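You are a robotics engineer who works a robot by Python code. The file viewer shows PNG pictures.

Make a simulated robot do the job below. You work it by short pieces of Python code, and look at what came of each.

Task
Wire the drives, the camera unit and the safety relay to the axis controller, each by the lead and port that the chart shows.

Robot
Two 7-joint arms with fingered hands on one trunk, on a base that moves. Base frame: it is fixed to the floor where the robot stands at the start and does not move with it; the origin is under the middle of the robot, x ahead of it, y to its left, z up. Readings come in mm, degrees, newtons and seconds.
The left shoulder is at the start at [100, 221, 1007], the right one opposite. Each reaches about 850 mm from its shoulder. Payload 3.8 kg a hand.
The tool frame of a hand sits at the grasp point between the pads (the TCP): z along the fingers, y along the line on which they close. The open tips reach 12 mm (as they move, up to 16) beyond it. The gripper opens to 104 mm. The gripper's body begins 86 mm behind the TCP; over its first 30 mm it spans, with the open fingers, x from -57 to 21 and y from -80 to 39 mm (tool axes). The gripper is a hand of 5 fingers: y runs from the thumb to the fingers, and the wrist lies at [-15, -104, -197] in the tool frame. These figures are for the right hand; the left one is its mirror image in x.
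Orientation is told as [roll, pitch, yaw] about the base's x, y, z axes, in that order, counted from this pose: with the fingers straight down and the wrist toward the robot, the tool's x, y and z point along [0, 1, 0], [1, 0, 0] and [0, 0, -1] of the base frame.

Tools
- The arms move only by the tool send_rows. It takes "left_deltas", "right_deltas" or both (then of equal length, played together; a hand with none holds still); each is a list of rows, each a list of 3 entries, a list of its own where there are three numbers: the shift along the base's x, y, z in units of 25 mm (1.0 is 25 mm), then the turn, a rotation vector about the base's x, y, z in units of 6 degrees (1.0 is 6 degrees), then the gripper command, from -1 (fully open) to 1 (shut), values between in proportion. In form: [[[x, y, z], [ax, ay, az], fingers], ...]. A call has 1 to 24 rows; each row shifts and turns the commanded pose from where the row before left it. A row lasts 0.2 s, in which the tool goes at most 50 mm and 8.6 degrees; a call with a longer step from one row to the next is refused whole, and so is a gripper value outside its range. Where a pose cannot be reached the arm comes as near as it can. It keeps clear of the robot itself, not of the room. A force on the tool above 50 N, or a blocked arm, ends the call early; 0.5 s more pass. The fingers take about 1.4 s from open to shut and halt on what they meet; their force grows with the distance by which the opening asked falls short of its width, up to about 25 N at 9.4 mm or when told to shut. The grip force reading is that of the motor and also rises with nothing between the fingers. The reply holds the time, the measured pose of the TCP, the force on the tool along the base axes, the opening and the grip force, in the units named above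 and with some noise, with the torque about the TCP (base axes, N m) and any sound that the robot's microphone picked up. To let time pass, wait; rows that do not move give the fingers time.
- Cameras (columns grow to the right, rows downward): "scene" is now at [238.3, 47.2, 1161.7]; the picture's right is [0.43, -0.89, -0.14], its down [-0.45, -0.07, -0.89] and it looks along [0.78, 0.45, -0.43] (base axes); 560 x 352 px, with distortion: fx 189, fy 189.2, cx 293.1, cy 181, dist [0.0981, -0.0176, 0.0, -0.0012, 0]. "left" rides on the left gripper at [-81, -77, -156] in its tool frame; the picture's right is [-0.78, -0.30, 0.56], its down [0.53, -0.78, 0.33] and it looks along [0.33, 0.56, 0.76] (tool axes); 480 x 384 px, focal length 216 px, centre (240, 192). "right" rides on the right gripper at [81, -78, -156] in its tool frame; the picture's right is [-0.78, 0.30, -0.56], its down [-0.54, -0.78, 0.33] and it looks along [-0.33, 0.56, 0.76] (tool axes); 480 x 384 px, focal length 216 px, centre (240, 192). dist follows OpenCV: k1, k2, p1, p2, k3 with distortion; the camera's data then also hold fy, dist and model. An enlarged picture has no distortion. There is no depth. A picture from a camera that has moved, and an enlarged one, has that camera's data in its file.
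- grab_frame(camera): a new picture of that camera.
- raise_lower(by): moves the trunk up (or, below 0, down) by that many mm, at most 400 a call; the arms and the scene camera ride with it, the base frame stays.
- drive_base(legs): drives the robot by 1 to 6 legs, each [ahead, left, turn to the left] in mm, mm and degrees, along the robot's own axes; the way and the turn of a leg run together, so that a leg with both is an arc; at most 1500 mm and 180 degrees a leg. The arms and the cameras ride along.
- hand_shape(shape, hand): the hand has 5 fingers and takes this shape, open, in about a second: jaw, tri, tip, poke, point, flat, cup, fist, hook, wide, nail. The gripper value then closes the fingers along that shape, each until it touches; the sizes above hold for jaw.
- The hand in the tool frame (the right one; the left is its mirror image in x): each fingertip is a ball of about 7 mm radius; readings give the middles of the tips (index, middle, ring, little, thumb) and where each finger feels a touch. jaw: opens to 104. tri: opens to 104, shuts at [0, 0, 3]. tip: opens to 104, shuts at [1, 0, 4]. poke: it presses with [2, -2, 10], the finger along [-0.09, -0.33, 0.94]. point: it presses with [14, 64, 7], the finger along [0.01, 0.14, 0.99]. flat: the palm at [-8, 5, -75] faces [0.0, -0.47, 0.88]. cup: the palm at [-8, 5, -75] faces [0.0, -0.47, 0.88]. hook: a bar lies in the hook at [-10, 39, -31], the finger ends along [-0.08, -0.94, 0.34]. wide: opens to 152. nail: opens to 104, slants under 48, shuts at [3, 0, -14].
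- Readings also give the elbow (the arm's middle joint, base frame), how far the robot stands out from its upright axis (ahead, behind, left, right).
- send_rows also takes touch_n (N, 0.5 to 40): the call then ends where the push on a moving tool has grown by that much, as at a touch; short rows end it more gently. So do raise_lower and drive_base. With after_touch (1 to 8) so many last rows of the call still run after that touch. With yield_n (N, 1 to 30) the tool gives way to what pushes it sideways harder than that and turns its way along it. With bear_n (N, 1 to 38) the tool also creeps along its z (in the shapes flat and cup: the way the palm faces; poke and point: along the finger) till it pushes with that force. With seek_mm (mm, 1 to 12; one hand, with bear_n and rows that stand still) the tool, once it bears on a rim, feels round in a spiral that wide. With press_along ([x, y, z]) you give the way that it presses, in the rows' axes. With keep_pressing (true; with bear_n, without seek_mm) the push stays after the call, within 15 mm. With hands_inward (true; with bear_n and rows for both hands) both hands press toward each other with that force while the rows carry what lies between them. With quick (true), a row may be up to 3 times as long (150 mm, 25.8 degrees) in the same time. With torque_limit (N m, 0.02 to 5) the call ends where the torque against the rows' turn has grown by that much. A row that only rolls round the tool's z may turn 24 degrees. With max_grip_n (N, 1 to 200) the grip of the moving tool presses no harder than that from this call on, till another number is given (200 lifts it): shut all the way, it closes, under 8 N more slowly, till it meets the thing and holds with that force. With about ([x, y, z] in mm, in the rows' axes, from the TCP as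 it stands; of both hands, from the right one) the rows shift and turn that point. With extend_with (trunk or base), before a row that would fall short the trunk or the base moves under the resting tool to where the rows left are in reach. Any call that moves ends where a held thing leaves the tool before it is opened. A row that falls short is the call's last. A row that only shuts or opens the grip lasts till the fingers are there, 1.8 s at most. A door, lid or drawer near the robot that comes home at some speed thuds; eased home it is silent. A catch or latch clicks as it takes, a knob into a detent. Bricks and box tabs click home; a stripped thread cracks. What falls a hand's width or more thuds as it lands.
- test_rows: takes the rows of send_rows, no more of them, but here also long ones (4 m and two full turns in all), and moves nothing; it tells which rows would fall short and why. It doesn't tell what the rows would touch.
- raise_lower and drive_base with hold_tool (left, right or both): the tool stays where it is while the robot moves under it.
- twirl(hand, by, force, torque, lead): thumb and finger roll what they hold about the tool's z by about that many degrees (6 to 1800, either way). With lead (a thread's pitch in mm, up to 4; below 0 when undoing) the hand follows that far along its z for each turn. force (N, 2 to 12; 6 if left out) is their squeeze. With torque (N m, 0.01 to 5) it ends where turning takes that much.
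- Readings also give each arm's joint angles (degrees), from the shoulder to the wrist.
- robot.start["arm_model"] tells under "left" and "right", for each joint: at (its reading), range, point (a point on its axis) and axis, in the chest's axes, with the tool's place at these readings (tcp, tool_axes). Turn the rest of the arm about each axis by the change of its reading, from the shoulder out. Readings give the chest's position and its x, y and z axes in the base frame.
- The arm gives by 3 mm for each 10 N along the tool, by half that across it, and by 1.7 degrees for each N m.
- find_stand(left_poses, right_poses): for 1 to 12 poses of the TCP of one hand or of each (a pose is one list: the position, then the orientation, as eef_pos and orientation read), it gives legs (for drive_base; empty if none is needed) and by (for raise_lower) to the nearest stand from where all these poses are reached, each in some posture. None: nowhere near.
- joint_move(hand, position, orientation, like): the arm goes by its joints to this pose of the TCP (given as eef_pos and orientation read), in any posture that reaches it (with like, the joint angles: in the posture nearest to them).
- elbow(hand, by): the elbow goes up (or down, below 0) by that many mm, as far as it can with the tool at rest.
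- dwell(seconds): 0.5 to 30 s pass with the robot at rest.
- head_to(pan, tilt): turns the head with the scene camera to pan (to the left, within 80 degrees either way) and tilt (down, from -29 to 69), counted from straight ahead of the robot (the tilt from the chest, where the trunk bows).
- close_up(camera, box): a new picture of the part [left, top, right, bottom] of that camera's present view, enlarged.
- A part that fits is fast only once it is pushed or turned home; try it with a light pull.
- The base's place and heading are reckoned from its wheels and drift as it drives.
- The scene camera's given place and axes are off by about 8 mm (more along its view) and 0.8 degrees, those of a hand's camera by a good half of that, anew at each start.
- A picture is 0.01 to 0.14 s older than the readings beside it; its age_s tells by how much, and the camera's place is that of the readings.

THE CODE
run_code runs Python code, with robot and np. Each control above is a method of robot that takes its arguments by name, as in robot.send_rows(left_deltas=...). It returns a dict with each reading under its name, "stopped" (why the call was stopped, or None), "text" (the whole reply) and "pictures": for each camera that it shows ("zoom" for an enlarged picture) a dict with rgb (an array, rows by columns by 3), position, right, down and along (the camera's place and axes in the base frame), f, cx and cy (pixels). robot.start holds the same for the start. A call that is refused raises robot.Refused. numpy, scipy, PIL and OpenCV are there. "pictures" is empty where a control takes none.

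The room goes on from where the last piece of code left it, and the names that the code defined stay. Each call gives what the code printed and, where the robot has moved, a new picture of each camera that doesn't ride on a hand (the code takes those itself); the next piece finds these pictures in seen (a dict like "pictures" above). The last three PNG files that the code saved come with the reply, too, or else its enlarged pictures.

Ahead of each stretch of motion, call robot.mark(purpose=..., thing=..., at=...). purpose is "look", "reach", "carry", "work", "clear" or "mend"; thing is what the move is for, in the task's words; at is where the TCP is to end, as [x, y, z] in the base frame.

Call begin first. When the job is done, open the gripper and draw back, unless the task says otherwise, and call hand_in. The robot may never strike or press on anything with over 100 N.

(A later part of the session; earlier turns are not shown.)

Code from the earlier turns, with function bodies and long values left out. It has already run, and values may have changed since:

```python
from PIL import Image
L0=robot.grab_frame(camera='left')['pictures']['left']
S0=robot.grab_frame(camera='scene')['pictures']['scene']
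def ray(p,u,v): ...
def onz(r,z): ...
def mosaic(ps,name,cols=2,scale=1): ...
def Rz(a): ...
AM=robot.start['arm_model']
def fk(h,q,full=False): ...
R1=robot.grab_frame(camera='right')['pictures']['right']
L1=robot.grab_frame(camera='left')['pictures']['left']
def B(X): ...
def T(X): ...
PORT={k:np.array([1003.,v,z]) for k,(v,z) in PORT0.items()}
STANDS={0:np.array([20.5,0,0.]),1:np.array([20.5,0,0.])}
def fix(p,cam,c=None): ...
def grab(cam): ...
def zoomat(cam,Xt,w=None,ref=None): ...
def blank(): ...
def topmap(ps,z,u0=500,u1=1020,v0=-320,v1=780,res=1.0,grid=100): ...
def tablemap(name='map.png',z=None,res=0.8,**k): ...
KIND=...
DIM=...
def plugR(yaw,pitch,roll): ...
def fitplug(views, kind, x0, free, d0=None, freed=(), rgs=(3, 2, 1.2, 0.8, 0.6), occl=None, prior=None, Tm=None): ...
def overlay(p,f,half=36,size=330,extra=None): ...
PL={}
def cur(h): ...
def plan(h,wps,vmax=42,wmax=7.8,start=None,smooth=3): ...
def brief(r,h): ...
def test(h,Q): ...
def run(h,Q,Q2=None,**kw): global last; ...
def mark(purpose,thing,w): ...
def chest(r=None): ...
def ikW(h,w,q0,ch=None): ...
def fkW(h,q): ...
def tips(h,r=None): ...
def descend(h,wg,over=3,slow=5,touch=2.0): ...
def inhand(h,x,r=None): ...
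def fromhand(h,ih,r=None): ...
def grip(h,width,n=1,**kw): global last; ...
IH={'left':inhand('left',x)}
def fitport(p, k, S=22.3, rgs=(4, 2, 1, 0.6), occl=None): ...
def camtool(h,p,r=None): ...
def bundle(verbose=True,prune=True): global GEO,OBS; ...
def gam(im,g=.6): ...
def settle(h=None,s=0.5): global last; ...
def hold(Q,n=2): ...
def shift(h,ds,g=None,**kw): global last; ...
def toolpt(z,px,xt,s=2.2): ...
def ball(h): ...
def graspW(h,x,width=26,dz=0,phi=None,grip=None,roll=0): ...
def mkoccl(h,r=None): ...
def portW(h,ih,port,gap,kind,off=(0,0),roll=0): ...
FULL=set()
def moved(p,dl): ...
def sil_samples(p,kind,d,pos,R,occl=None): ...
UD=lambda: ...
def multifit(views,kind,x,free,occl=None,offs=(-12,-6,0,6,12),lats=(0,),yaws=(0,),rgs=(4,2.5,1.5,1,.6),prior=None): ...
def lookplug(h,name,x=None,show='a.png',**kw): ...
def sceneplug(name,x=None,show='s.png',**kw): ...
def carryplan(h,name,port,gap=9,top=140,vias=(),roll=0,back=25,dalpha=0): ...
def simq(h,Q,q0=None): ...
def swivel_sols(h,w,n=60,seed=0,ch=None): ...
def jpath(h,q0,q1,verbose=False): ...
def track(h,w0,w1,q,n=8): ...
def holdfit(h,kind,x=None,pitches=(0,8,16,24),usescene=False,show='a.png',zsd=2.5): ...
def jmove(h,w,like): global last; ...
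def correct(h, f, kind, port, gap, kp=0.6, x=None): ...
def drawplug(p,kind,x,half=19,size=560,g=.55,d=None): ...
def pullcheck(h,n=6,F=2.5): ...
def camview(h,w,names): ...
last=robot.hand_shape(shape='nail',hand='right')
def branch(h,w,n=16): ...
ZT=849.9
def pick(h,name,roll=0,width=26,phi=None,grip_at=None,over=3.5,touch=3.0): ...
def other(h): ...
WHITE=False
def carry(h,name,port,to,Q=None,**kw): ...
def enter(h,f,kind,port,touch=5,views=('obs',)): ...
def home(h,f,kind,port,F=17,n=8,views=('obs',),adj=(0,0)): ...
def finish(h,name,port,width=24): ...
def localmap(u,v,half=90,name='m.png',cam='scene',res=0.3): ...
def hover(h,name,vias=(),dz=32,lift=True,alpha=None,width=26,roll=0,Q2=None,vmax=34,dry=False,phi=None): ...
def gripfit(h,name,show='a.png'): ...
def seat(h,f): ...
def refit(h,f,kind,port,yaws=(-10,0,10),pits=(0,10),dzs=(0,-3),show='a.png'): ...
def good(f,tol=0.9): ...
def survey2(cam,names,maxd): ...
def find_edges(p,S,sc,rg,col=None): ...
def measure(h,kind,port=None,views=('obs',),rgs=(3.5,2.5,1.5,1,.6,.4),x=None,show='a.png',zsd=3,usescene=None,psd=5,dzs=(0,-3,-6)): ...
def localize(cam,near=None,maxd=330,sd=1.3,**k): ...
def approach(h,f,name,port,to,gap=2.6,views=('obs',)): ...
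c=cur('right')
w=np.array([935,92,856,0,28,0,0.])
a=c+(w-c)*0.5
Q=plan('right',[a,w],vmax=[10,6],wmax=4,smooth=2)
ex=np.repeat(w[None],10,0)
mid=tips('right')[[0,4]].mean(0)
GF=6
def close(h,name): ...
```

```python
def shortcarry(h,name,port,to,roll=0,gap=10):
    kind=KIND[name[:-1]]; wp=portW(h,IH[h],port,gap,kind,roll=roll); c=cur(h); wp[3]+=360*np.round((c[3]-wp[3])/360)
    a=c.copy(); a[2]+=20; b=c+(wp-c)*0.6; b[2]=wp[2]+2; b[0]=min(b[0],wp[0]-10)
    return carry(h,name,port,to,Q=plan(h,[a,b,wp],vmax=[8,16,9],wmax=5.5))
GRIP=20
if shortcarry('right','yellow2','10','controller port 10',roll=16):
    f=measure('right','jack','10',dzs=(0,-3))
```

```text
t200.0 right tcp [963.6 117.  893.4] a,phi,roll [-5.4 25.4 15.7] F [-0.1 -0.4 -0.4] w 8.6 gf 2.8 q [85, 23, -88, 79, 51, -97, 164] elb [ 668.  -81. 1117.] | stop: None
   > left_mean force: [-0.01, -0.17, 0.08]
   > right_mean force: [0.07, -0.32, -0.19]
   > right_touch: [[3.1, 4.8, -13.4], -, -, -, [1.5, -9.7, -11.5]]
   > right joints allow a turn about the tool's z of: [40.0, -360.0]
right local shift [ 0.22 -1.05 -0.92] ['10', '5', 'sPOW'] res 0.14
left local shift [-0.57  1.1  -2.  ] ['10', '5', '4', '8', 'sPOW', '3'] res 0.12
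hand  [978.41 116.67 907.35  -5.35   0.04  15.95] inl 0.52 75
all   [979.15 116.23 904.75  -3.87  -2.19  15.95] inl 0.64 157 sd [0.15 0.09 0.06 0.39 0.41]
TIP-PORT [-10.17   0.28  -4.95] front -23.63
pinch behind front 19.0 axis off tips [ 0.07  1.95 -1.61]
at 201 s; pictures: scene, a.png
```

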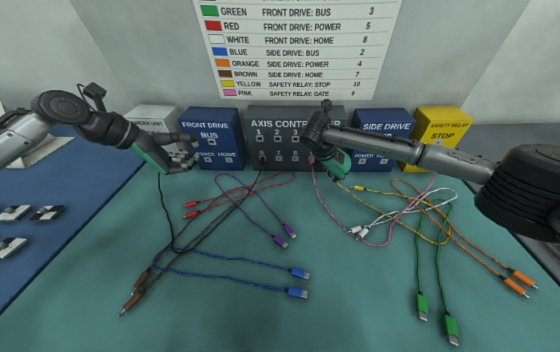

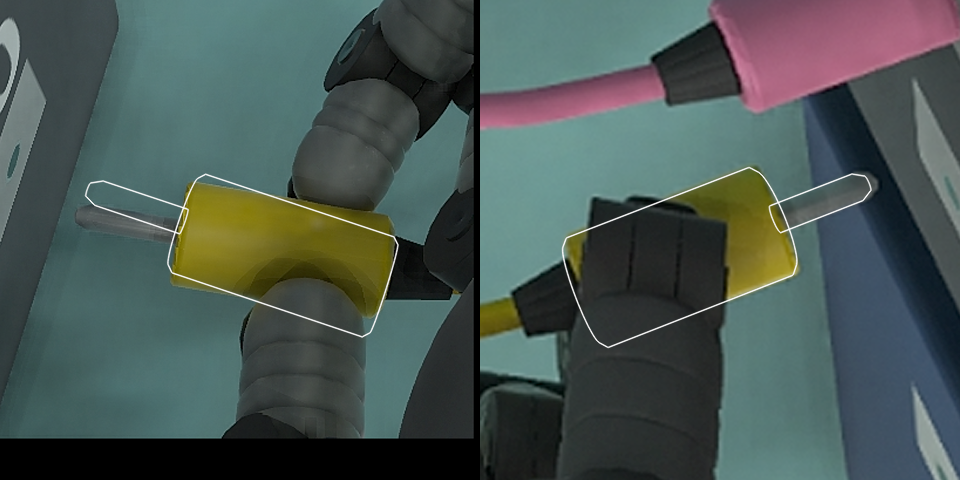

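```python
def measure(h,kind,port=None,views=('obs',),rgs=(3,2,1.2,.7,.4),x=None,show='a.png',zsd=3,usescene=None,psd=5,dzs=(0,-3,-6),yaws=(0,7,-7,14,-14),extra=None):
    if usescene is not None: views=('scene',) if usescene else ()
    x=fromhand(h,IH[h]) if x is None else np.array(x,float); n=plugR(*x[3:])[:,0]
    zh=zoomat(h,x[:3]-n*2,90); oc=mkoccl(h); dh=np.zeros(3); oh={}; vs=[]
    for v in views:
        cam=other(h) if v=='obs' else 'scene'; vs.append(zoomat(cam,x[:3]-n*4,70 if cam=='scene' else 64))
    if port:
        dh,oh=localize(h,PORT[port])
        vs=[moved(z,localize(z['cam'],PORT[port],maxd=1200)[0]-dh) for z in vs]
    free=[0,1,2,3,4] if kind in('jack','barrel') else [0,1,2,3,4,5]
    prior=lambda xx,dd:np.r_[(xx[4]-x[4])/psd,(xx[5]-x[5])/3,((xx[:3]-plugR(*xx[3:])[:,0]*GRIP)-(x[:3]-n*GRIP))[2]/zsd]
    best=None
    for a in yaws:
        x0=x.copy(); x0[3]+=a; x0[:3]=x[:3]+(plugR(*x0[3:])[:,0]-n)*GRIP
        g=fitplug([zh],kind,x0,free,rgs=rgs,occl=oc,prior=prior); s=(2*g['inl']-1)*g['n']
        if best is None or s>best[0]: best=(s,g)
        if g['inl']>0.9 and g['n']>45: break
    f=best[1]; print('hand ',f['x'],'inl %.2f'%f['inl'],f['n']); xh=f['x']
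    if vs:
        rd=xh[:3]-T(zh['position']); rd/=-rd[2]; best=None
        for dz in dzs:
            x0=xh.copy(); x0[:3]-=rd*dz
            g=fitplug([zh]+vs,kind,x0,free,rgs=(2.2,1.5,1.,.7,.5,.4),occl=oc,prior=prior); s=(2*g['inl']-1)*g['n']
            if best is None or s>best[0]: best=(s,g)
            if g['inl']>0.88: break
        f=best[1]; print('all  ',f['x'],'inl %.2f'%f['inl'],f['n'],'sd',f['sd'])
    f['xh']=xh
    if port:
        f['tip']=f['x'][:3]+dh+plugR(*f['x'][3:])[:,0]*DIM[kind][3]-PORT[port]; print('TIP-PORT',f['tip'],'front',(f['x'][0]+dh[0]-1003).round(2))
    f['dh']=dh; seat(h,f)
    ims=[gam(overlay(z,f,size=480,half=32,extra='w' if WHITE else None),.8) for z in [zh]+vs]
    if show: mosaic(ims,show,len(ims))
    f['views']=[zh]+vs
    return f
shift('right',[[0,0,0]]*4,max_grip_n=200)
f=measure('right','jack','10',dzs=(0,-3))
```

```text
t204.9 right tcp [963.6 117.  893.4] a,phi,roll [-5.4 25.4 15.7] F [-0.8 -0.7  0.3] w 6.2 gf 11.1 q [85, 23, -88, 79, 51, -97, 164] elb [ 668.  -81. 1117.] | stop: None
   > left_mean force: [0.17, -0.33, 0.07]
   > right_mean force: [-0.14, -0.23, -0.31]
   > right_touch: [[0.2, 5.2, -7.4], -, -, -, [2.7, -8.7, -9.1]]
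   > right joints allow a turn about the tool's z of: [40.0, -360.0]
right local shift [ 0.23 -1.04 -0.86] ['10', '5', 'sPOW'] res 0.12
left local shift [-0.59  1.13 -2.  ] ['10', '5', '4', '8', 'sPOW', '3'] res 0.12
hand  [980.15 116.48 904.41  -1.61   3.3   15.95] inl 0.96 109
all   [980.35 116.25 902.86  -1.65   2.02  15.95] inl 0.95 195 sd [0.07 0.04 0.06 0.22 0.43]
TIP-PORT [-8.94  0.83 -5.8 ] front -22.42
pinch behind front 19.4 axis off tips [ 0.22  1.36 -5.1 ]
at 205 s; pictures: scene, a.png
```

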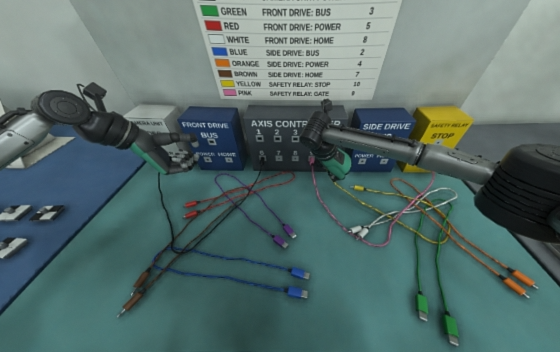

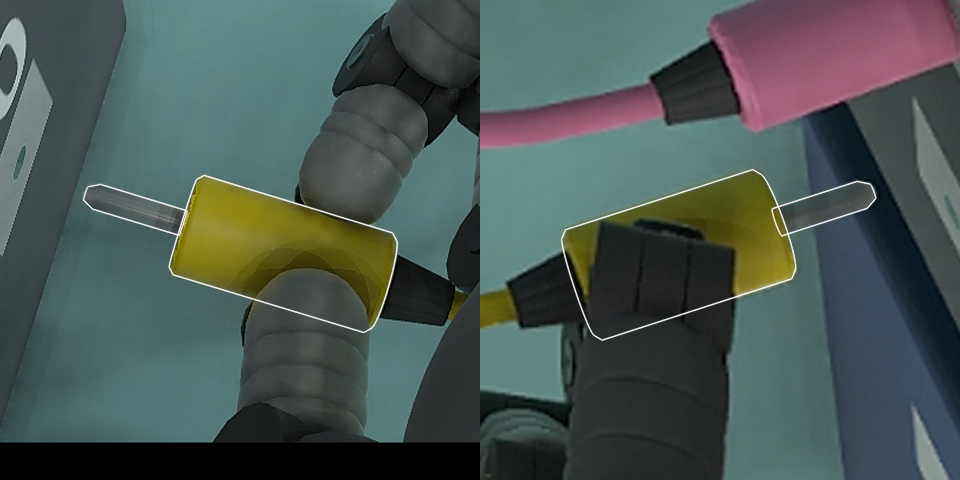

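```python
settle()
f=measure('right','jack','10',x=f['x'],dzs=(0,-2.5),show='b.png')
for it in range(2):
    f=approach('right',f,'yellow2','10','controller port 10',gap=2.2 if it==0 else 1.5)
    if good(f,1.2):
        f=enter('right',f,'jack','10',touch=4); break
```

```text
right local shift [ 0.22 -1.03 -0.84] ['10', '5', 'sPOW'] res 0.12
left local shift [-0.56  1.11 -2.02] ['10', '5', '4', '8', 'sPOW', '3'] res 0.12
hand  [980.23 116.39 903.43  -1.3    4.13  15.95] inl 0.99 108
all   [980.31 116.29 902.71  -1.55   2.3   15.95] inl 0.96 197 sd [0.07 0.04 0.06 0.22 0.43]
TIP-PORT [-8.98  0.89 -5.86] front -22.46
pinch behind front 19.3 axis off tips [ 0.25  1.36 -5.34]
step [ 6.39 -1.71  7.07  0.91 -2.38 -0.17  0.  ]
t207.3 right tcp [969.5 114.7 900.7] a,phi,roll [-4.6 23.  15.7] F [-0.5 -0.   0. ] w 6.2 gf 11.3 q [86, 22, -87, 76, 53, -97, 159] elb [ 670.  -73. 1121.] | stop: None
   > left_mean force: [-0.09, 0.11, 0.26]
   > right_mean force: [-0.03, -0.35, -0.38]
   > right_touch: [[0.2, 5.0, -7.9], -, -, -, [2.0, -8.6, -8.8]]
   > right joints allow a turn about the tool's z of: [40.0, -360.0]
right local shift [ 0.08 -0.45 -1.  ] ['10', '5', 'sPOW'] res 0.08
left local shift [-0.52  1.09 -2.07] ['10', '5', '4', '8', 'sPOW', '3'] res 0.12
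hand  [987.54 114.01 908.73  -0.27  -0.83  16.12] inl 0.99 107
all   [987.37 114.04 908.87  -0.14  -0.48  16.12] inl 0.93 197 sd [0.07 0.03 0.05 0.23 0.38]
TIP-PORT [-2.05 -0.45 -0.51] front -15.55
pinch behind front 20.1 axis off tips [-0.04  0.97 -5.63]
t209.8 right tcp [977.7 115.  901. ] a,phi,roll [-4.5 23.  15.7] F [-1.4 -0.1  0. ] w 6.0 gf 24.6 q [86, 21, -86, 74, 53, -97, 158] elb [ 675.  -71. 1120.] | stop: stopped in row 10 (right hand): the force on the tool changed by as much as was asked; the commanded pose now lies on the row's line, as far along as the tool got
   > right_touch: [[0.6, 5.2, -8.6], -, -, -, [2.6, -7.5, -9.0]]
   > right joints allow a turn about the tool's z of: [50.0, -360.0]
   > stopped in row 10 (right hand): the force on the tool changed by as much as was asked; the commanded pose now lies on the row's line, as far along as the tool got
hand went in by 6.3 mean F [-2.4   0.32 -0.13]
right local shift [ 0.9  -0.74  0.42] ['10', '5', 'sPOW'] res 0.13
left local shift [-0.62  1.23 -1.95] ['10', '5', '4', '8', 'sPOW', '3'] res 0.11
hand  [992.85 114.96 908.73  -0.17  -0.16  16.12] inl 1.00 83
all   [992.9  114.91 908.41  -0.37  -1.43  16.12] inl 0.89 149 sd [0.07 0.04 0.06 0.24 0.26]
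TIP-PORT [4.3  0.09 0.23] front -9.2
pinch behind front 18.0 axis off tips [-0.14  1.91 -6.22]
at 210 s; pictures: scene, b.png, a.png
```

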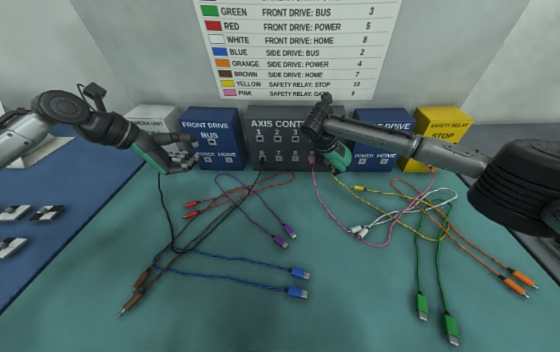

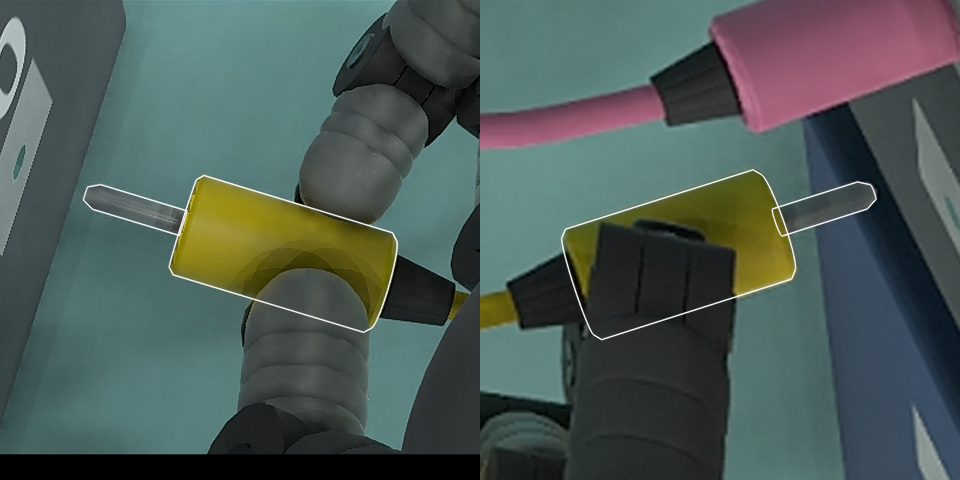

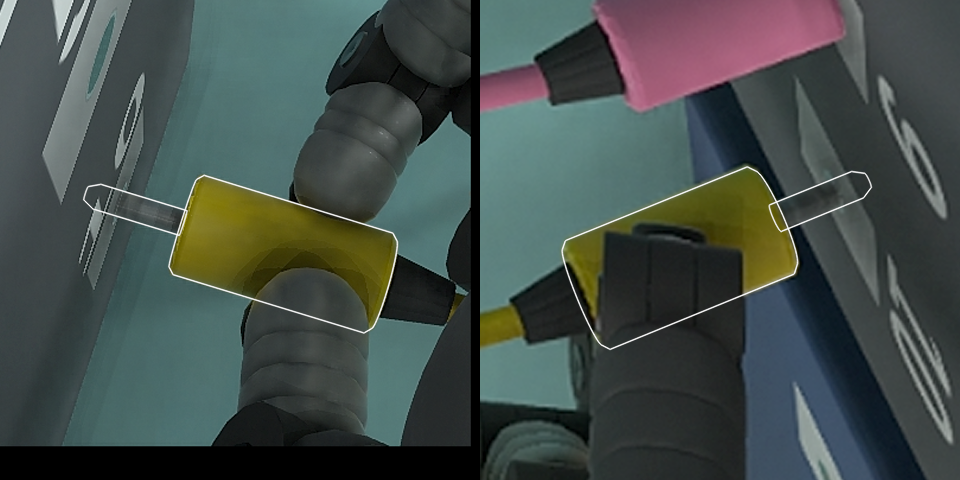

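```python
f=home('right',f,'jack','10',n=9,adj=(0,-0.4))
if f['snap'] and f['tip'][0]>DIM['jack'][3]-1.5:
    finish('right','yellow2','10',width=22); tablemap()
```

```text
t212.6 right tcp [987.4 115.4 900.9] a,phi,roll [-4.6 23.  15.6] F [-8.4 -0.2 -0.6] w 6.0 gf 24.6 q [86, 19, -86, 70, 52, -96, 156] elb [ 676.  -61. 1123.] | stop: None
   > left_mean force: [-0.17, -0.08, -0.11]
   > right_mean force: [-8.5, -3.21, -0.43]
   > right_touch: [[0.3, 4.9, -9.2], -, -, -, [0.3, -7.9, -9.5]]
   > right joints allow a turn about the tool's z of: [40.0, -360.0]
   > heard: snap
right no port seen
left local shift [-1.55  1.03 -0.45] ['10', '5', '4', '8', 'sPOW', '3'] res 4.29
hand  [1001.75  113.72  908.42    1.1     0.74   16.02] inl 0.98 48
all   [1001.81  113.74  908.5     0.88   -0.63   16.02] inl 0.90 81 sd [0.07 0.09 0.13 0.43 0.44]
TIP-PORT [12.31 -0.06  0.08] front -1.19
pinch behind front 18.3 axis off tips [-0.06 -0.34 -6.05]
t214.7 right tcp [986.7 114.9 901. ] a,phi,roll [-4.3 23.1 15.5] F [4.3 1.4 1.4] w 5.0 gf 24.6 q [86, 20, -86, 71, 52, -96, 156] elb [ 677.  -66. 1118.] | stop: None
   > left_mean force: [0.1, -0.03, 0.13]
   > right_mean force: [0.82, 1.33, 0.02]
   > right_touch: [[1.1, 2.9, -8.5], -, -, -, [1.4, -8.9, -8.4]]
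   > right joints allow a turn about the tool's z of: [60.0, -360.0]
pull: hand moved -0.7, force 4.3
t217.1 right tcp [986.2 114.8 901. ] a,phi,roll [-4.3 23.1 15.5] F [-0.4  0.8 -0.3] w 22.5 gf 0.0 q [86, 20, -86, 71, 52, -96, 156] elb [ 677.  -66. 1118.] | stop: None
   > left_mean force: [-0.11, 0.14, -0.19]
   > right_mean force: [0.78, 0.24, -0.38]
   > right joints allow a turn about the tool's z of: [60.0, -360.0]
at 217 s; pictures: scene, a.png, map.png
```

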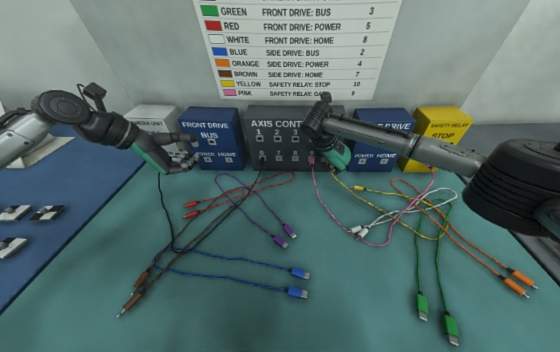

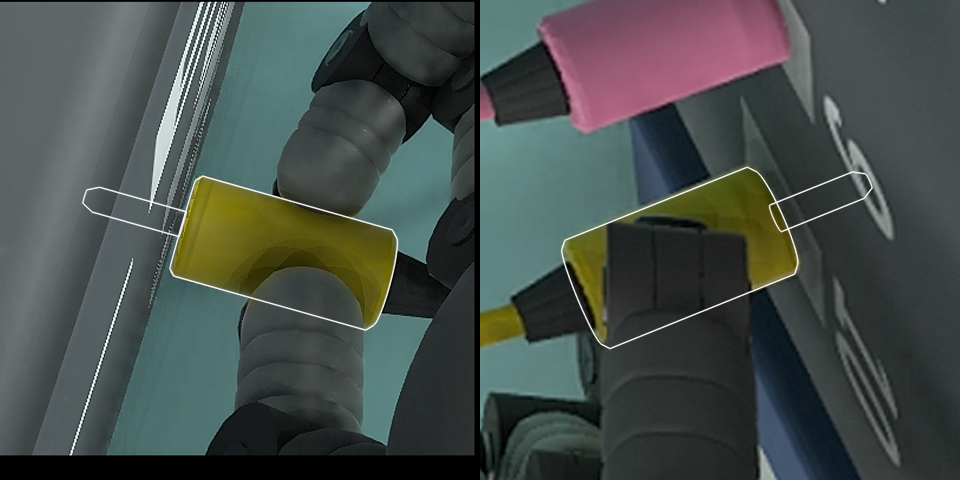

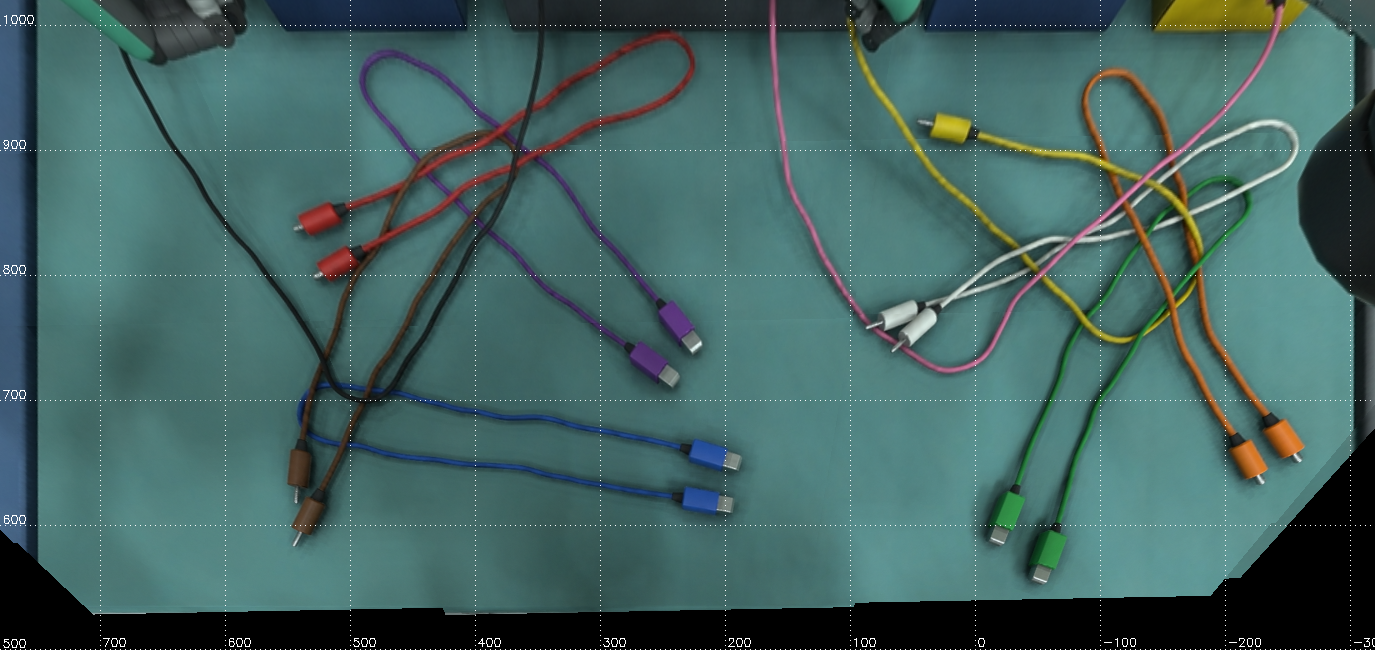

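```python
GRIP=16.5; GF=13
PL['yellow1']=np.array([920,33,ZT+6.85,80,0,0]); f=sceneplug('yellow1',show=None,lats=(0,),offs=(-3,3))
if abs(PL['yellow1'][0]-920)>5 or abs(PL['yellow1'][1]-33)>6: PL['yellow1']=np.array([920,33,ZT+6.85,80,0,0])
c=cur('right'); v1=c.copy(); v1[:6]=[945,70,945,35,26,8]
f=hover('right','yellow1',vias=[v1])
```

```text
yellow1 scene [921.59  32.3  856.75  74.16] inl 0.40 153
t221.3 right tcp [915.6  21.  875.8] a,phi,roll [74.1 27.9  0.1] F [-0.4 -1.   1.2] w 25.6 gf 0.0 q [82, 66, -94, 107, 47, -39, 88] elb [ 540. -252. 1130.] | stop: None
   > left_mean force: [0.19, -0.26, -0.24]
   > right_mean force: [0.17, -0.11, -0.15]
   > right joints allow a turn about the tool's z of: [140.0, -20.0]
yellow1 hand [921.26  34.54 856.75  77.3 ] inl 0.95 121
at 221 s; pictures: scene, a.png
```

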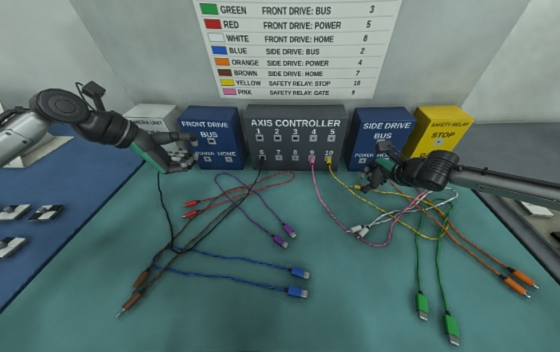

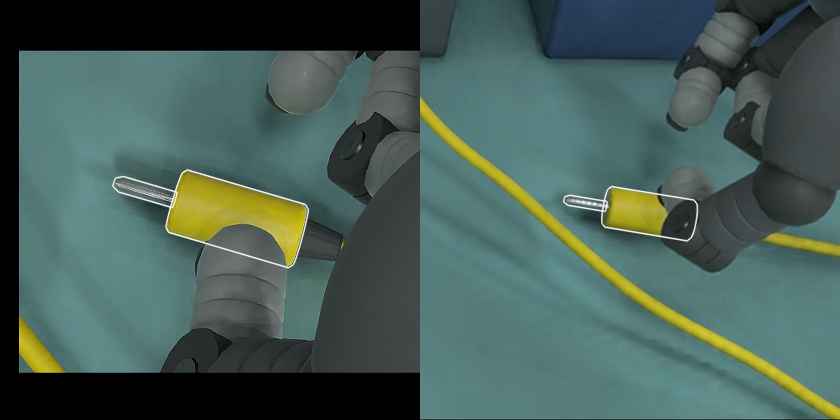

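```python
f=pick('right','yellow1')
def held(h,f): return f['inl']>0.8 and 5<last[h+'_gripper_width']<14
if held('right',f):
    wp=portW('right',IH['right'],'STOP',11,'jack'); c=cur('right'); a=c.copy(); a[2]+=22; b=c+(wp-c)*0.4; b[2]=940; b[0]=915; e=wp.copy(); e[0]-=22
    if carry('right','yellow1','STOP','safety relay STOP',Q=plan('right',[a,b,e,wp],vmax=[8,24,22,8],wmax=6.5)):
        f=measure('right','jack','STOP',views=('obs','scene'),show='b.png')
```

```text
t224.9 right tcp [919.3  22.3 844.6] a,phi,roll [77.1 27.9 -0.1] F [-0.  -0.9  2. ] w 26.7 gf 0.0 q [80, 64, -96, 103, 46, -33, 86] elb [ 548. -245. 1126.] | stop: stopped in row 14 (right hand): the force on the tool changed by as much as was asked; the commanded pose now lies on the row's line, as far along as the tool got
   > right_touch: [-, [-10.7, 2.3, -24.1], -, -, -]
   > right joints allow a turn about the tool's z of: [160.0, -20.0]
   > stopped in row 14 (right hand): the force on the tool changed by as much as was asked; the commanded pose now lies on the row's line, as far along as the tool got
ball heights [7.51 9.22]
t227.4 right tcp [918.7  22.9 842.9] a,phi,roll [77.1 28.  -0.2] F [0.1 0.7 3. ] w 9.0 gf 12.4 q [80, 63, -96, 102, 45, -32, 86] elb [ 546. -245. 1122.] | stop: None
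   > left_mean force: [0.28, 0.08, -0.09]
   > right_mean force: [-0.05, -0.42, 2.69]
   > right_touch: [[3.3, 7.1, -14.8], -, -, -, [3.1, -7.9, -14.3]]
   > right joints allow a turn about the tool's z of: [160.0, -20.0]
t227.9 right tcp [918.7  23.2 843.1] a,phi,roll [77.1 28.  -0.1] F [ 0.4 -0.7  3. ] w 8.3 gf 13.0 q [80, 63, -96, 102, 46, -32, 86] elb [ 546. -245. 1122.] | stop: None
   > left_mean force: [-0.01, -0.02, -0.12]
   > right_mean force: [0.57, 0.07, 2.87]
   > right_touch: [[3.7, 6.1, -13.8], -, -, -, [1.9, -8.4, -13.8]]
ball heights [7.58 8.98]
grip [920.    36.26 856.58  79.83  -0.34   0.  ] inl 0.95 101 in hand [17.8  -1.65 -5.81] yaw rel 2.7
t232.6 right tcp [ 965.8 -201.6  954.1] a,phi,roll [-2.4 28.5  0.2] F [-0.  -0.3  0.3] w 7.4 gf 5.5 q [88, 60, -87, 90, 40, -87, 136] elb [ 569. -236. 1148.] | stop: None
   > left_mean force: [-0.31, -0.04, 0.15]
   > right_mean force: [0.4, -0.09, -0.01]
   > right_touch: [[3.1, 5.2, -12.7], -, -, -, [2.1, -8.4, -13.2]]
   > right joints allow a turn about the tool's z of: [70.0, -90.0]
right local shift [-0.29 -1.21  0.46] ['STOP'] res 0.01
left local shift [ 0.24  0.84 -2.21] ['sHOME', 'sBUS', 'sPOW', '5', '4'] res 0.10
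scene local shift [-0.11  0.01 -0.06] ['sHOME', 'sBUS', 'sPOW', '5', '4'] res 0.08
hand  [ 978.06 -198.61  964.98    1.33    1.51    0.28] inl 0.99 103
all   [ 978.38 -199.32  963.4     0.92    0.69    0.28] inl 0.85 220 sd [0.06 0.04 0.03 0.23 0.22]
TIP-PORT [-11.42   0.69  -4.25] front -24.92
pinch behind front 16.9 axis off tips [ 0.06 -0.3  -4.54]
at 233 s; pictures: scene, a.png, b.png
```

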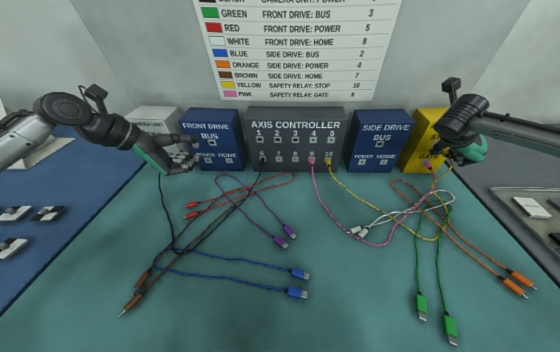

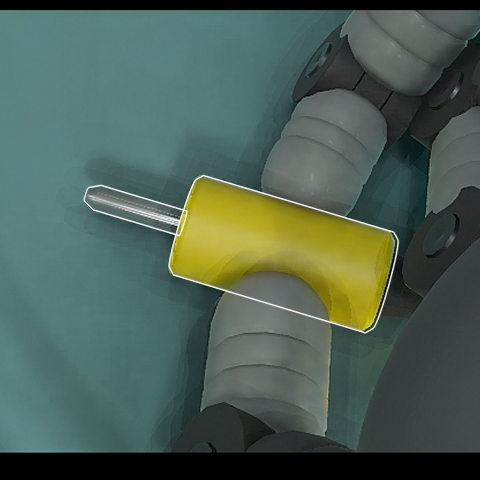

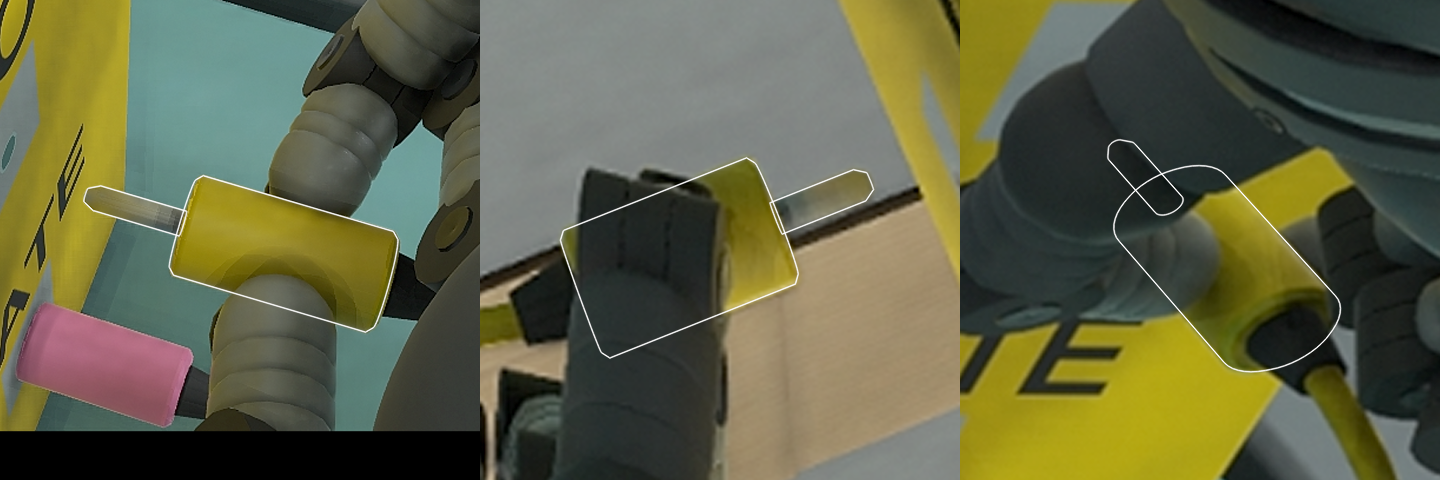

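```python
def home(h,f,kind,port,F=17,n=9,views=('obs',),adj=None):
    IH[h]=inhand(h,f['x'])
    if adj is None: adj=np.clip(np.radians(f['x'][3:5])*22,-1.2,1.2)
    shift(h,[[0,adj[0]/2,adj[1]/2]]*2+[[0,0,0]]*(n-2),bear_n=F,press_along=UD(),max_grip_n=200)
    heard=[l for l in last['text'].split('\n') if l.startswith('heard')]
    x=fromhand(h,IH[h]); x[1]=PORT[port][1]; x[2]=PORT[port][2]; x[3]=0; x[4]=0
    if heard: x[0]=1002.3
    settle(); was=port in FULL; FULL.add(port)
    f=measure(h,kind,port,views=views,zsd=1.0,psd=3,x=x,dzs=(0,),yaws=(0,)); f['snap']=bool(heard)
    if not was: FULL.discard(port)
    return f
def plugin(h,f,name,port,to,views=('obs',),tol=1.15,F=17):
    kind=KIND[name[:-1]]
    if f['inl']<0.75: print('poor fit'); return f
    for it in range(2):
        f=approach(h,f,name,port,to,gap=2.4 if it==0 else 1.6,views=views)
        if good(f,tol): break
        if f['inl']<0.75: print('poor fit'); return f
    else: print('NOT LINED UP'); return f
    f=enter(h,f,kind,port,touch=4,views=views)
    if f['snap']: print('snapped on entry')
    if f['inl']<0.7 or f['tip'][0]<1.6 or abs(f['x'][3])>4 or abs(f['x'][4])>4: print('NOT ENTERED WELL'); return f
    s=f['snap']; f=home(h,f,kind,port,F=F,views=views); f['snap']|=s
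    f['done']=f['snap'] and f['tip'][0]>DIM[kind][3]-2
    return f
f=plugin('right',f,'yellow1','STOP','safety relay STOP',views=('obs','scene'))
if f.get('done'): finish('right','yellow1','STOP'); tablemap()
```

```text
step [ 8.87 -0.27  4.56 -0.93 -0.69 -0.04  0.  ]
t234.5 right tcp [ 975.7 -201.   957.9] a,phi,roll [-3.1 28.   0.2] F [-0.6  0.4 -0.1] w 7.4 gf 5.5 q [88, 58, -86, 86, 41, -88, 134] elb [ 577. -228. 1151.] | stop: None
   > left_mean force: [-0.05, 0.0, -0.16]
   > right_mean force: [-0.06, 0.2, -0.04]
   > right_touch: [[3.2, 4.3, -13.5], -, -, -, [2.5, -7.9, -13.0]]
   > right joints allow a turn about the tool's z of: [80.0, -100.0]
right local shift [ 0.9  -0.89  0.55] ['STOP'] res 0.01
left local shift [ 0.2   0.63 -2.28] ['sHOME', 'sBUS', 'sPOW', '5', '4'] res 0.12
scene local shift [-0.08 -0.02 -0.06] ['sHOME', 'sBUS', 'sPOW', '5', '4'] res 0.08
hand  [ 986.05 -199.38  968.54    0.53    2.35    0.3 ] inl 0.99 99
all   [ 986.12 -199.55  968.17   -0.02    1.07    0.3 ] inl 0.90 214 sd [0.06 0.04 0.04 0.21 0.2 ]
TIP-PORT [-2.48  0.55  0.71] front -15.98
pinch behind front 14.5 axis off tips [ 0.07 -0.93 -3.67]
t237.1 right tcp [ 983.5 -202.   956.5] a,phi,roll [-3.6 27.9  0.3] F [-0.9  0.8  0.5] w 7.3 gf 12.6 q [88, 56, -86, 84, 41, -88, 134] elb [ 582. -221. 1149.] | stop: stopped in row 11 (right hand): the force on the tool changed by as much as was asked; the commanded pose now lies on the row's line, as far along as the tool got
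   > right_touch: [[3.2, 5.0, -12.6], -, -, -, [2.8, -7.9, -12.7]]
   > right joints allow a turn about the tool's z of: [90.0, -100.0]
   > stopped in row 11 (right hand): the force on the tool changed by as much as was asked; the commanded pose now lies on the row's line, as far along as the tool got
hand went in by 5.4 mean F [ 0.35  1.14 -0.29]
right no port seen
left local shift [ 0.32  0.8  -2.28] ['sHOME', 'sBUS', 'sPOW', '5', '4'] res 0.09
scene local shift [-0.13  0.06  0.03] ['sHOME', 'sBUS', 'sPOW', '5', '4'] res 0.06
hand  [ 994.85 -201.1   968.28    1.21    2.38    0.3 ] inl 1.00 67
all   [ 995.09 -201.33  967.79    0.46    0.77    0.3 ] inl 0.88 137 sd [0.08 0.06 0.05 0.34 0.33]
TIP-PORT [ 5.59 -0.22 -0.3 ] front -7.91
pinch behind front 15.5 axis off tips [ 0.04 -0.46 -2.83]
t239.8 right tcp [ 993.  -203.4  958.6] a,phi,roll [-3.7 27.8  0.1] F [-10.2   2.1  -0.7] w 6.1 gf 25.4 q [88, 54, -86, 80, 40, -87, 133] elb [ 590. -213. 1146.] | stop: None
   > left_mean force: [-0.11, 0.09, -0.06]
   > right_mean force: [-9.3, -1.91, -0.21]
   > right_touch: [[3.2, 5.0, -10.9], -, -, -, [3.3, -8.5, -10.6]]
   > right joints allow a turn about the tool's z of: [70.0, -100.0]
   > heard: snap
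right no port seen
left local shift [ 0.04  0.6  -2.03] ['sHOME', 'sBUS', 'sPOW', '5', '4', '3'] res 0.11
scene local shift [-0.12 -0.02 -0.05] ['sHOME', 'sBUS', 'sPOW', '5', '4', '3'] res 0.07
hand  [1001.9  -199.7   968.59    1.67    0.34    0.22] inl 0.91 44
all   [1002.64 -199.73  968.49    0.92   -1.24    0.22] inl 0.59 100 sd [0.09 0.12 0.13 0.43 0.51]
TIP-PORT [13.13  1.49 -0.07] front -0.36
pinch behind front 14.3 axis off tips [-0.09  1.15 -3.11]
t241.9 right tcp [ 991.8 -203.1  958.1] a,phi,roll [-3.5 27.9  0.3] F [ 3.5  0.4 -0.1] w 5.8 gf 25.2 q [88, 55, -85, 81, 40, -87, 133] elb [ 587. -217. 1148.] | stop: None
   > left_mean force: [0.24, 0.11, -0.08]
   > right_mean force: [-0.11, 0.54, 0.04]
   > right_touch: [[4.1, 4.6, -12.3], -, -, -, [4.5, -9.3, -11.6]]
   > right joints allow a turn about the tool's z of: [80.0, -100.0]
pull: hand moved -1.2, force 3.5
t243.4 right tcp [ 990.2 -202.1  957.9] a,phi,roll [-3.6 27.9  0.3] F [-0.2  0.4  0. ] w 24.5 gf 0.1 q [88, 55, -85, 82, 40, -87, 133] elb [ 586. -215. 1148.] | stop: None
   > left_mean force: [-0.12, 0.0, 0.27]
   > right_mean force: [0.75, 0.22, 0.42]
   > right joints allow a turn about the tool's z of: [80.0, -100.0]
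at 244 s; pictures: scene, a.png, map.png
```

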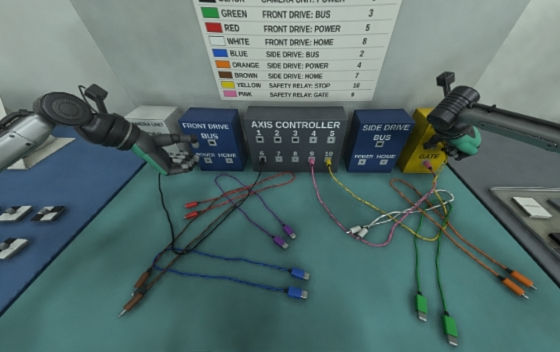

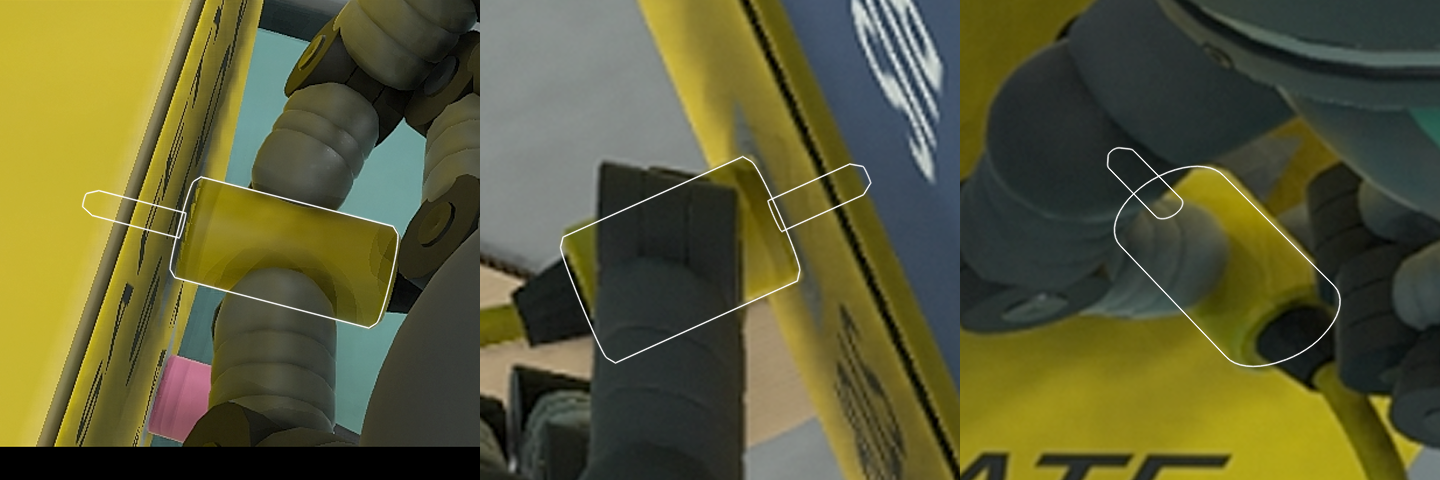

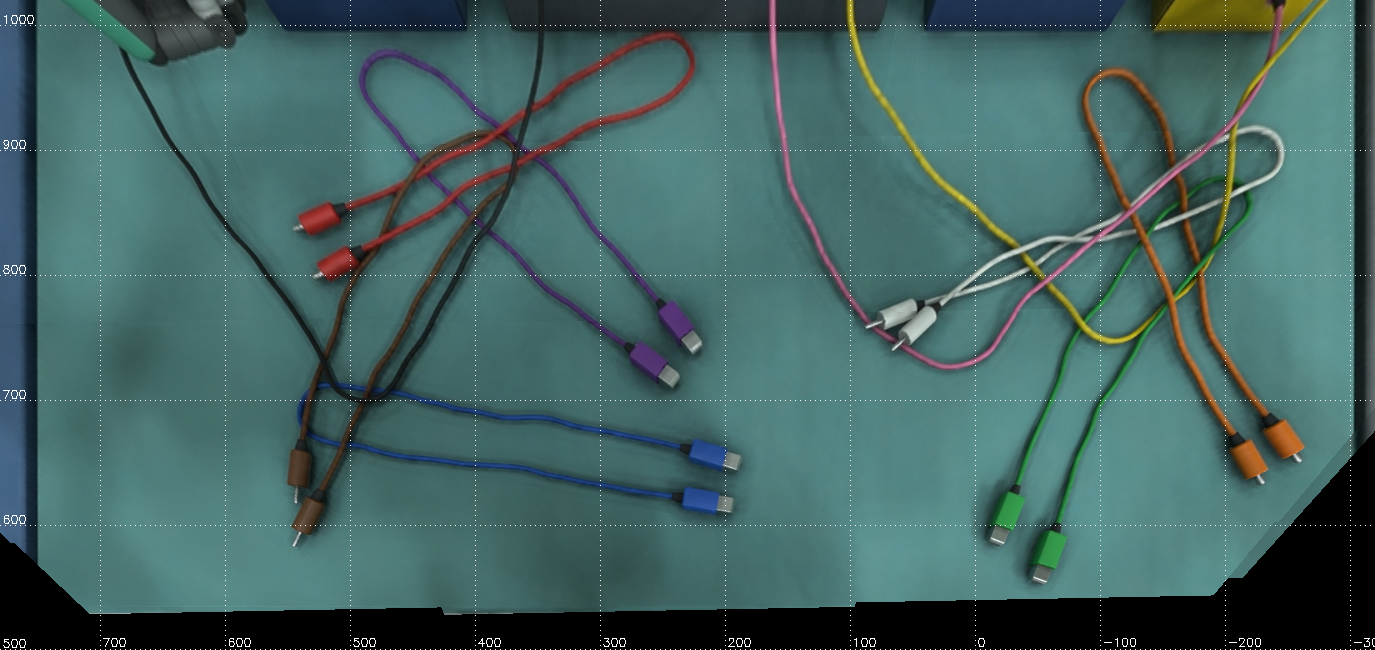

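```python
def bigmap(u0,u1,v0,v1,res,name,z=None,cam='scene',w=64,grid=50):
    ref=grab(cam); zs=[]
    for u in np.arange(u0+45,u1+30,90):
        for v in np.arange(v0+55,v1+40,110): zs.append(zoomat(cam,[u,v,ZT+4],w+30,ref=ref))
    Image.fromarray(topmap([ref]+zs,z or ZT+4,u0,u1,v0,v1,res,grid=grid)).save(name)
bigmap(700,990,-290,110,0.28,'m.png',grid=100)
```

```text
at 244 s; pictures: m.png
```

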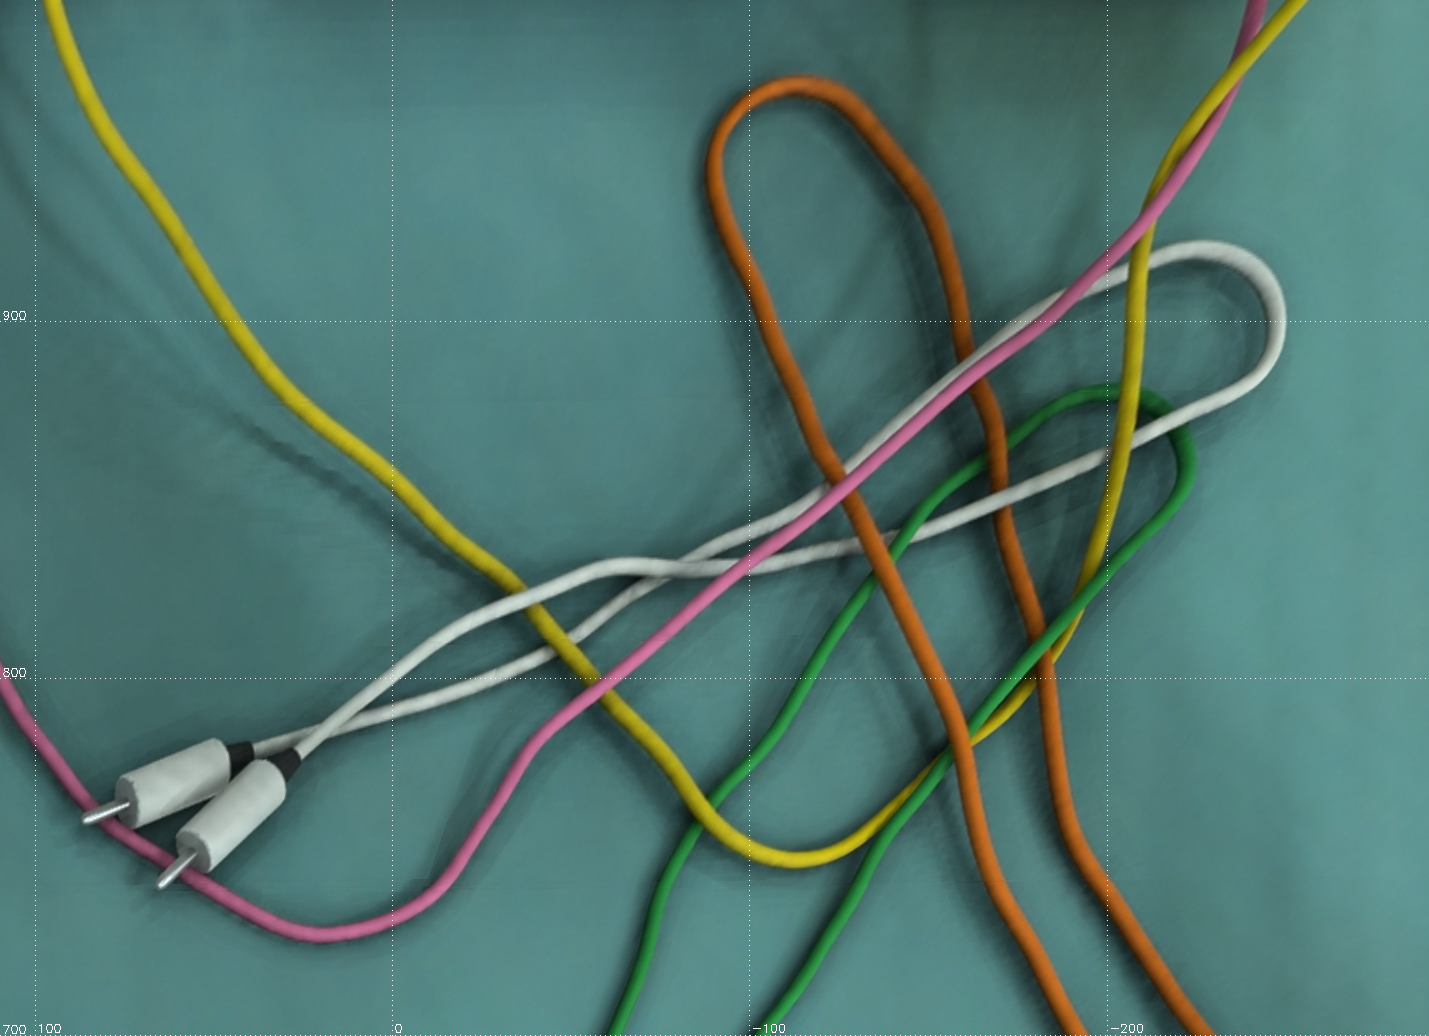

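```python
def T0(X,st=0):
    s=STANDS[st]; return (np.asarray(X)-np.array([s[1],s[2],0]))@Rz(np.radians(s[0]))
L1f=fix(L1,'left'); R1f=fix(R1,'right'); S0f=fix(S0,'scene'); L0f=fix(L0,'left')
print('left foot',[T0(onz(ray(L1f,u/2,v/2),0)).round(0) for u,v in((605,632),(603,648))],[T0(onz(ray(L0f,u/2,v/2),0)).round(0) for u,v in((590,640),(590,657))])
print('right foot',[T0(onz(ray(L1f,u/2,v/2),0)).round(0) for u,v in((826,398),(845,398))])
print('edge',[T0(onz(ray(S0f,u/2,v/2),850)).round(0) for u,v in((1015,535),(600,541),(20,558))])
print('base corner R',onz(ray(R1f,257/2,692/2),120),onz(ray(R1f,240/2,660/2),120),'L',onz(ray(L1f,828/2,608/2),120),onz(ray(L1f,855/2,567/2),120))
def chest_at(u,v,hd):
    x,y,h0=last['robot x, y, heading']; Rr=Rz(np.radians(h0)); cp=Rr.T@(np.array(last['chest position'])-[x,y,0]); cR=Rr.T@np.array(last['chest axes']).T
    Rn=Rz(np.radians(hd)); return np.array([u,v,0])+Rn@cp,Rn@cR
def bestsol(h,w,ch,n=14):
    lo,hi=np.array(AM[h]['range']).T; best=None
    for q in swivel_sols(h,w,n,ch=ch):
        if q[5]>0 or q[1]>85: continue
        el=ch[0]+ch[1]@fk(h,q,True)[3][3]; m=min(np.minimum(q-lo,hi-q).min(),(el[2]-930)/3)
        if best is None or m>best[0]: best=(m,q,el)
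    return best
def report(h,items,ch):
    for k,w in items:
        b=bestsol(h,np.array(w,float),ch); print(h,k,None if b is None else (round(b[0]),b[1].round(0),b[2].round(0)))
ch=chest_at(345,390,17)
ins=lambda k,ro,ph=26:[990,PORT[k][1],PORT[k][2]-12,0,ph,ro,0]
report('right',[(k,ins(k,r_)) for k,r_ in(('8',15),('7',15),('fHOME',15),('fPOW',18),('5',0),('4',0),('sPOW',0),('sHOME',5))]+
 [('white',[760,45,845,135,28,0,0]),('brown',[615,540,845,160,28,0,0]),('red',[810,510,845,118,28,0,0]),('orange',[655,-225,845,205,28,0,0])],ch)
report('left',[('park',[909,469,1000,0,28,-72,0]),('park2',[890,690,1000,0,28,-72,0])],ch); blank()
```

```text
left foot [array([593., 716.,   0.]), array([566., 755.,   0.])] [array([588., 716.,   0.]), array([558., 748.,   0.])]
right foot [array([ 599., -270.,    0.]), array([ 564., -296.,    0.])]
edge [array([ 541., -315.,  850.]), array([525.,  15., 850.]), array([531., 685., 850.])]
base corner R [ 158.34 -291.85  120.  ] [ 211.28 -211.3   120.  ] L [164.71 277.48 120.  ] [221.37 174.19 120.  ]
right 8 (14, array([  60.,   53.,  -57.,   97.,   38., -101.,  151.]), array([ 676.,   31., 1067.]))
right 7 (11, array([  65.,   45.,  -61.,   93.,   37., -104.,  155.]), array([ 697.,   70., 1063.]))
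right fHOME (10, array([  74.,   15.,  -70.,   68.,   34., -105.,  161.]), array([ 725.,  221., 1069.]))
right fPOW (13, array([  73.,    0.,  -61.,   52.,   24., -102.,  158.]), array([ 706.,  292., 1066.]))
right 5 (7, array([ 42.,  -8.,  23., 101., -55., -95.,  72.]), array([627., 275., 952.]))
right 4 (8, array([ 44., -15.,  20.,  99., -62., -95.,  76.]), array([618., 310., 961.]))
right sPOW (30, array([ 73.,  78., -82.,  96.,  39., -83., 142.]), array([ 613.,  -53., 1140.]))
right sHOME (41, array([ 34.,  82., -38.,  90.,  42., -74., 131.]), array([ 580.,  -71., 1131.]))
right white (30, array([-36.,  53.,  43.,  97., 108., -80., -42.]), array([ 434.,  -71., 1038.]))
right brown (21, array([ 64.,  43., -87., 123.,  65., -42.,  34.]), array([ 692.,   78., 1045.]))
right red (32, array([ 60.,  48., -77., 112.,  43., -44.,  70.]), array([ 680.,   52., 1049.]))
right orange None
left park (24, array([ 57.,  12., -40.,  90.,  57., -85., 147.]), array([ 537.,  722., 1003.]))
left park2 (48, array([ 80.,  49., -70.,  83., 103., -67., 124.]), array([ 460.,  868., 1122.]))
at 244 s; pictures: n.png
```

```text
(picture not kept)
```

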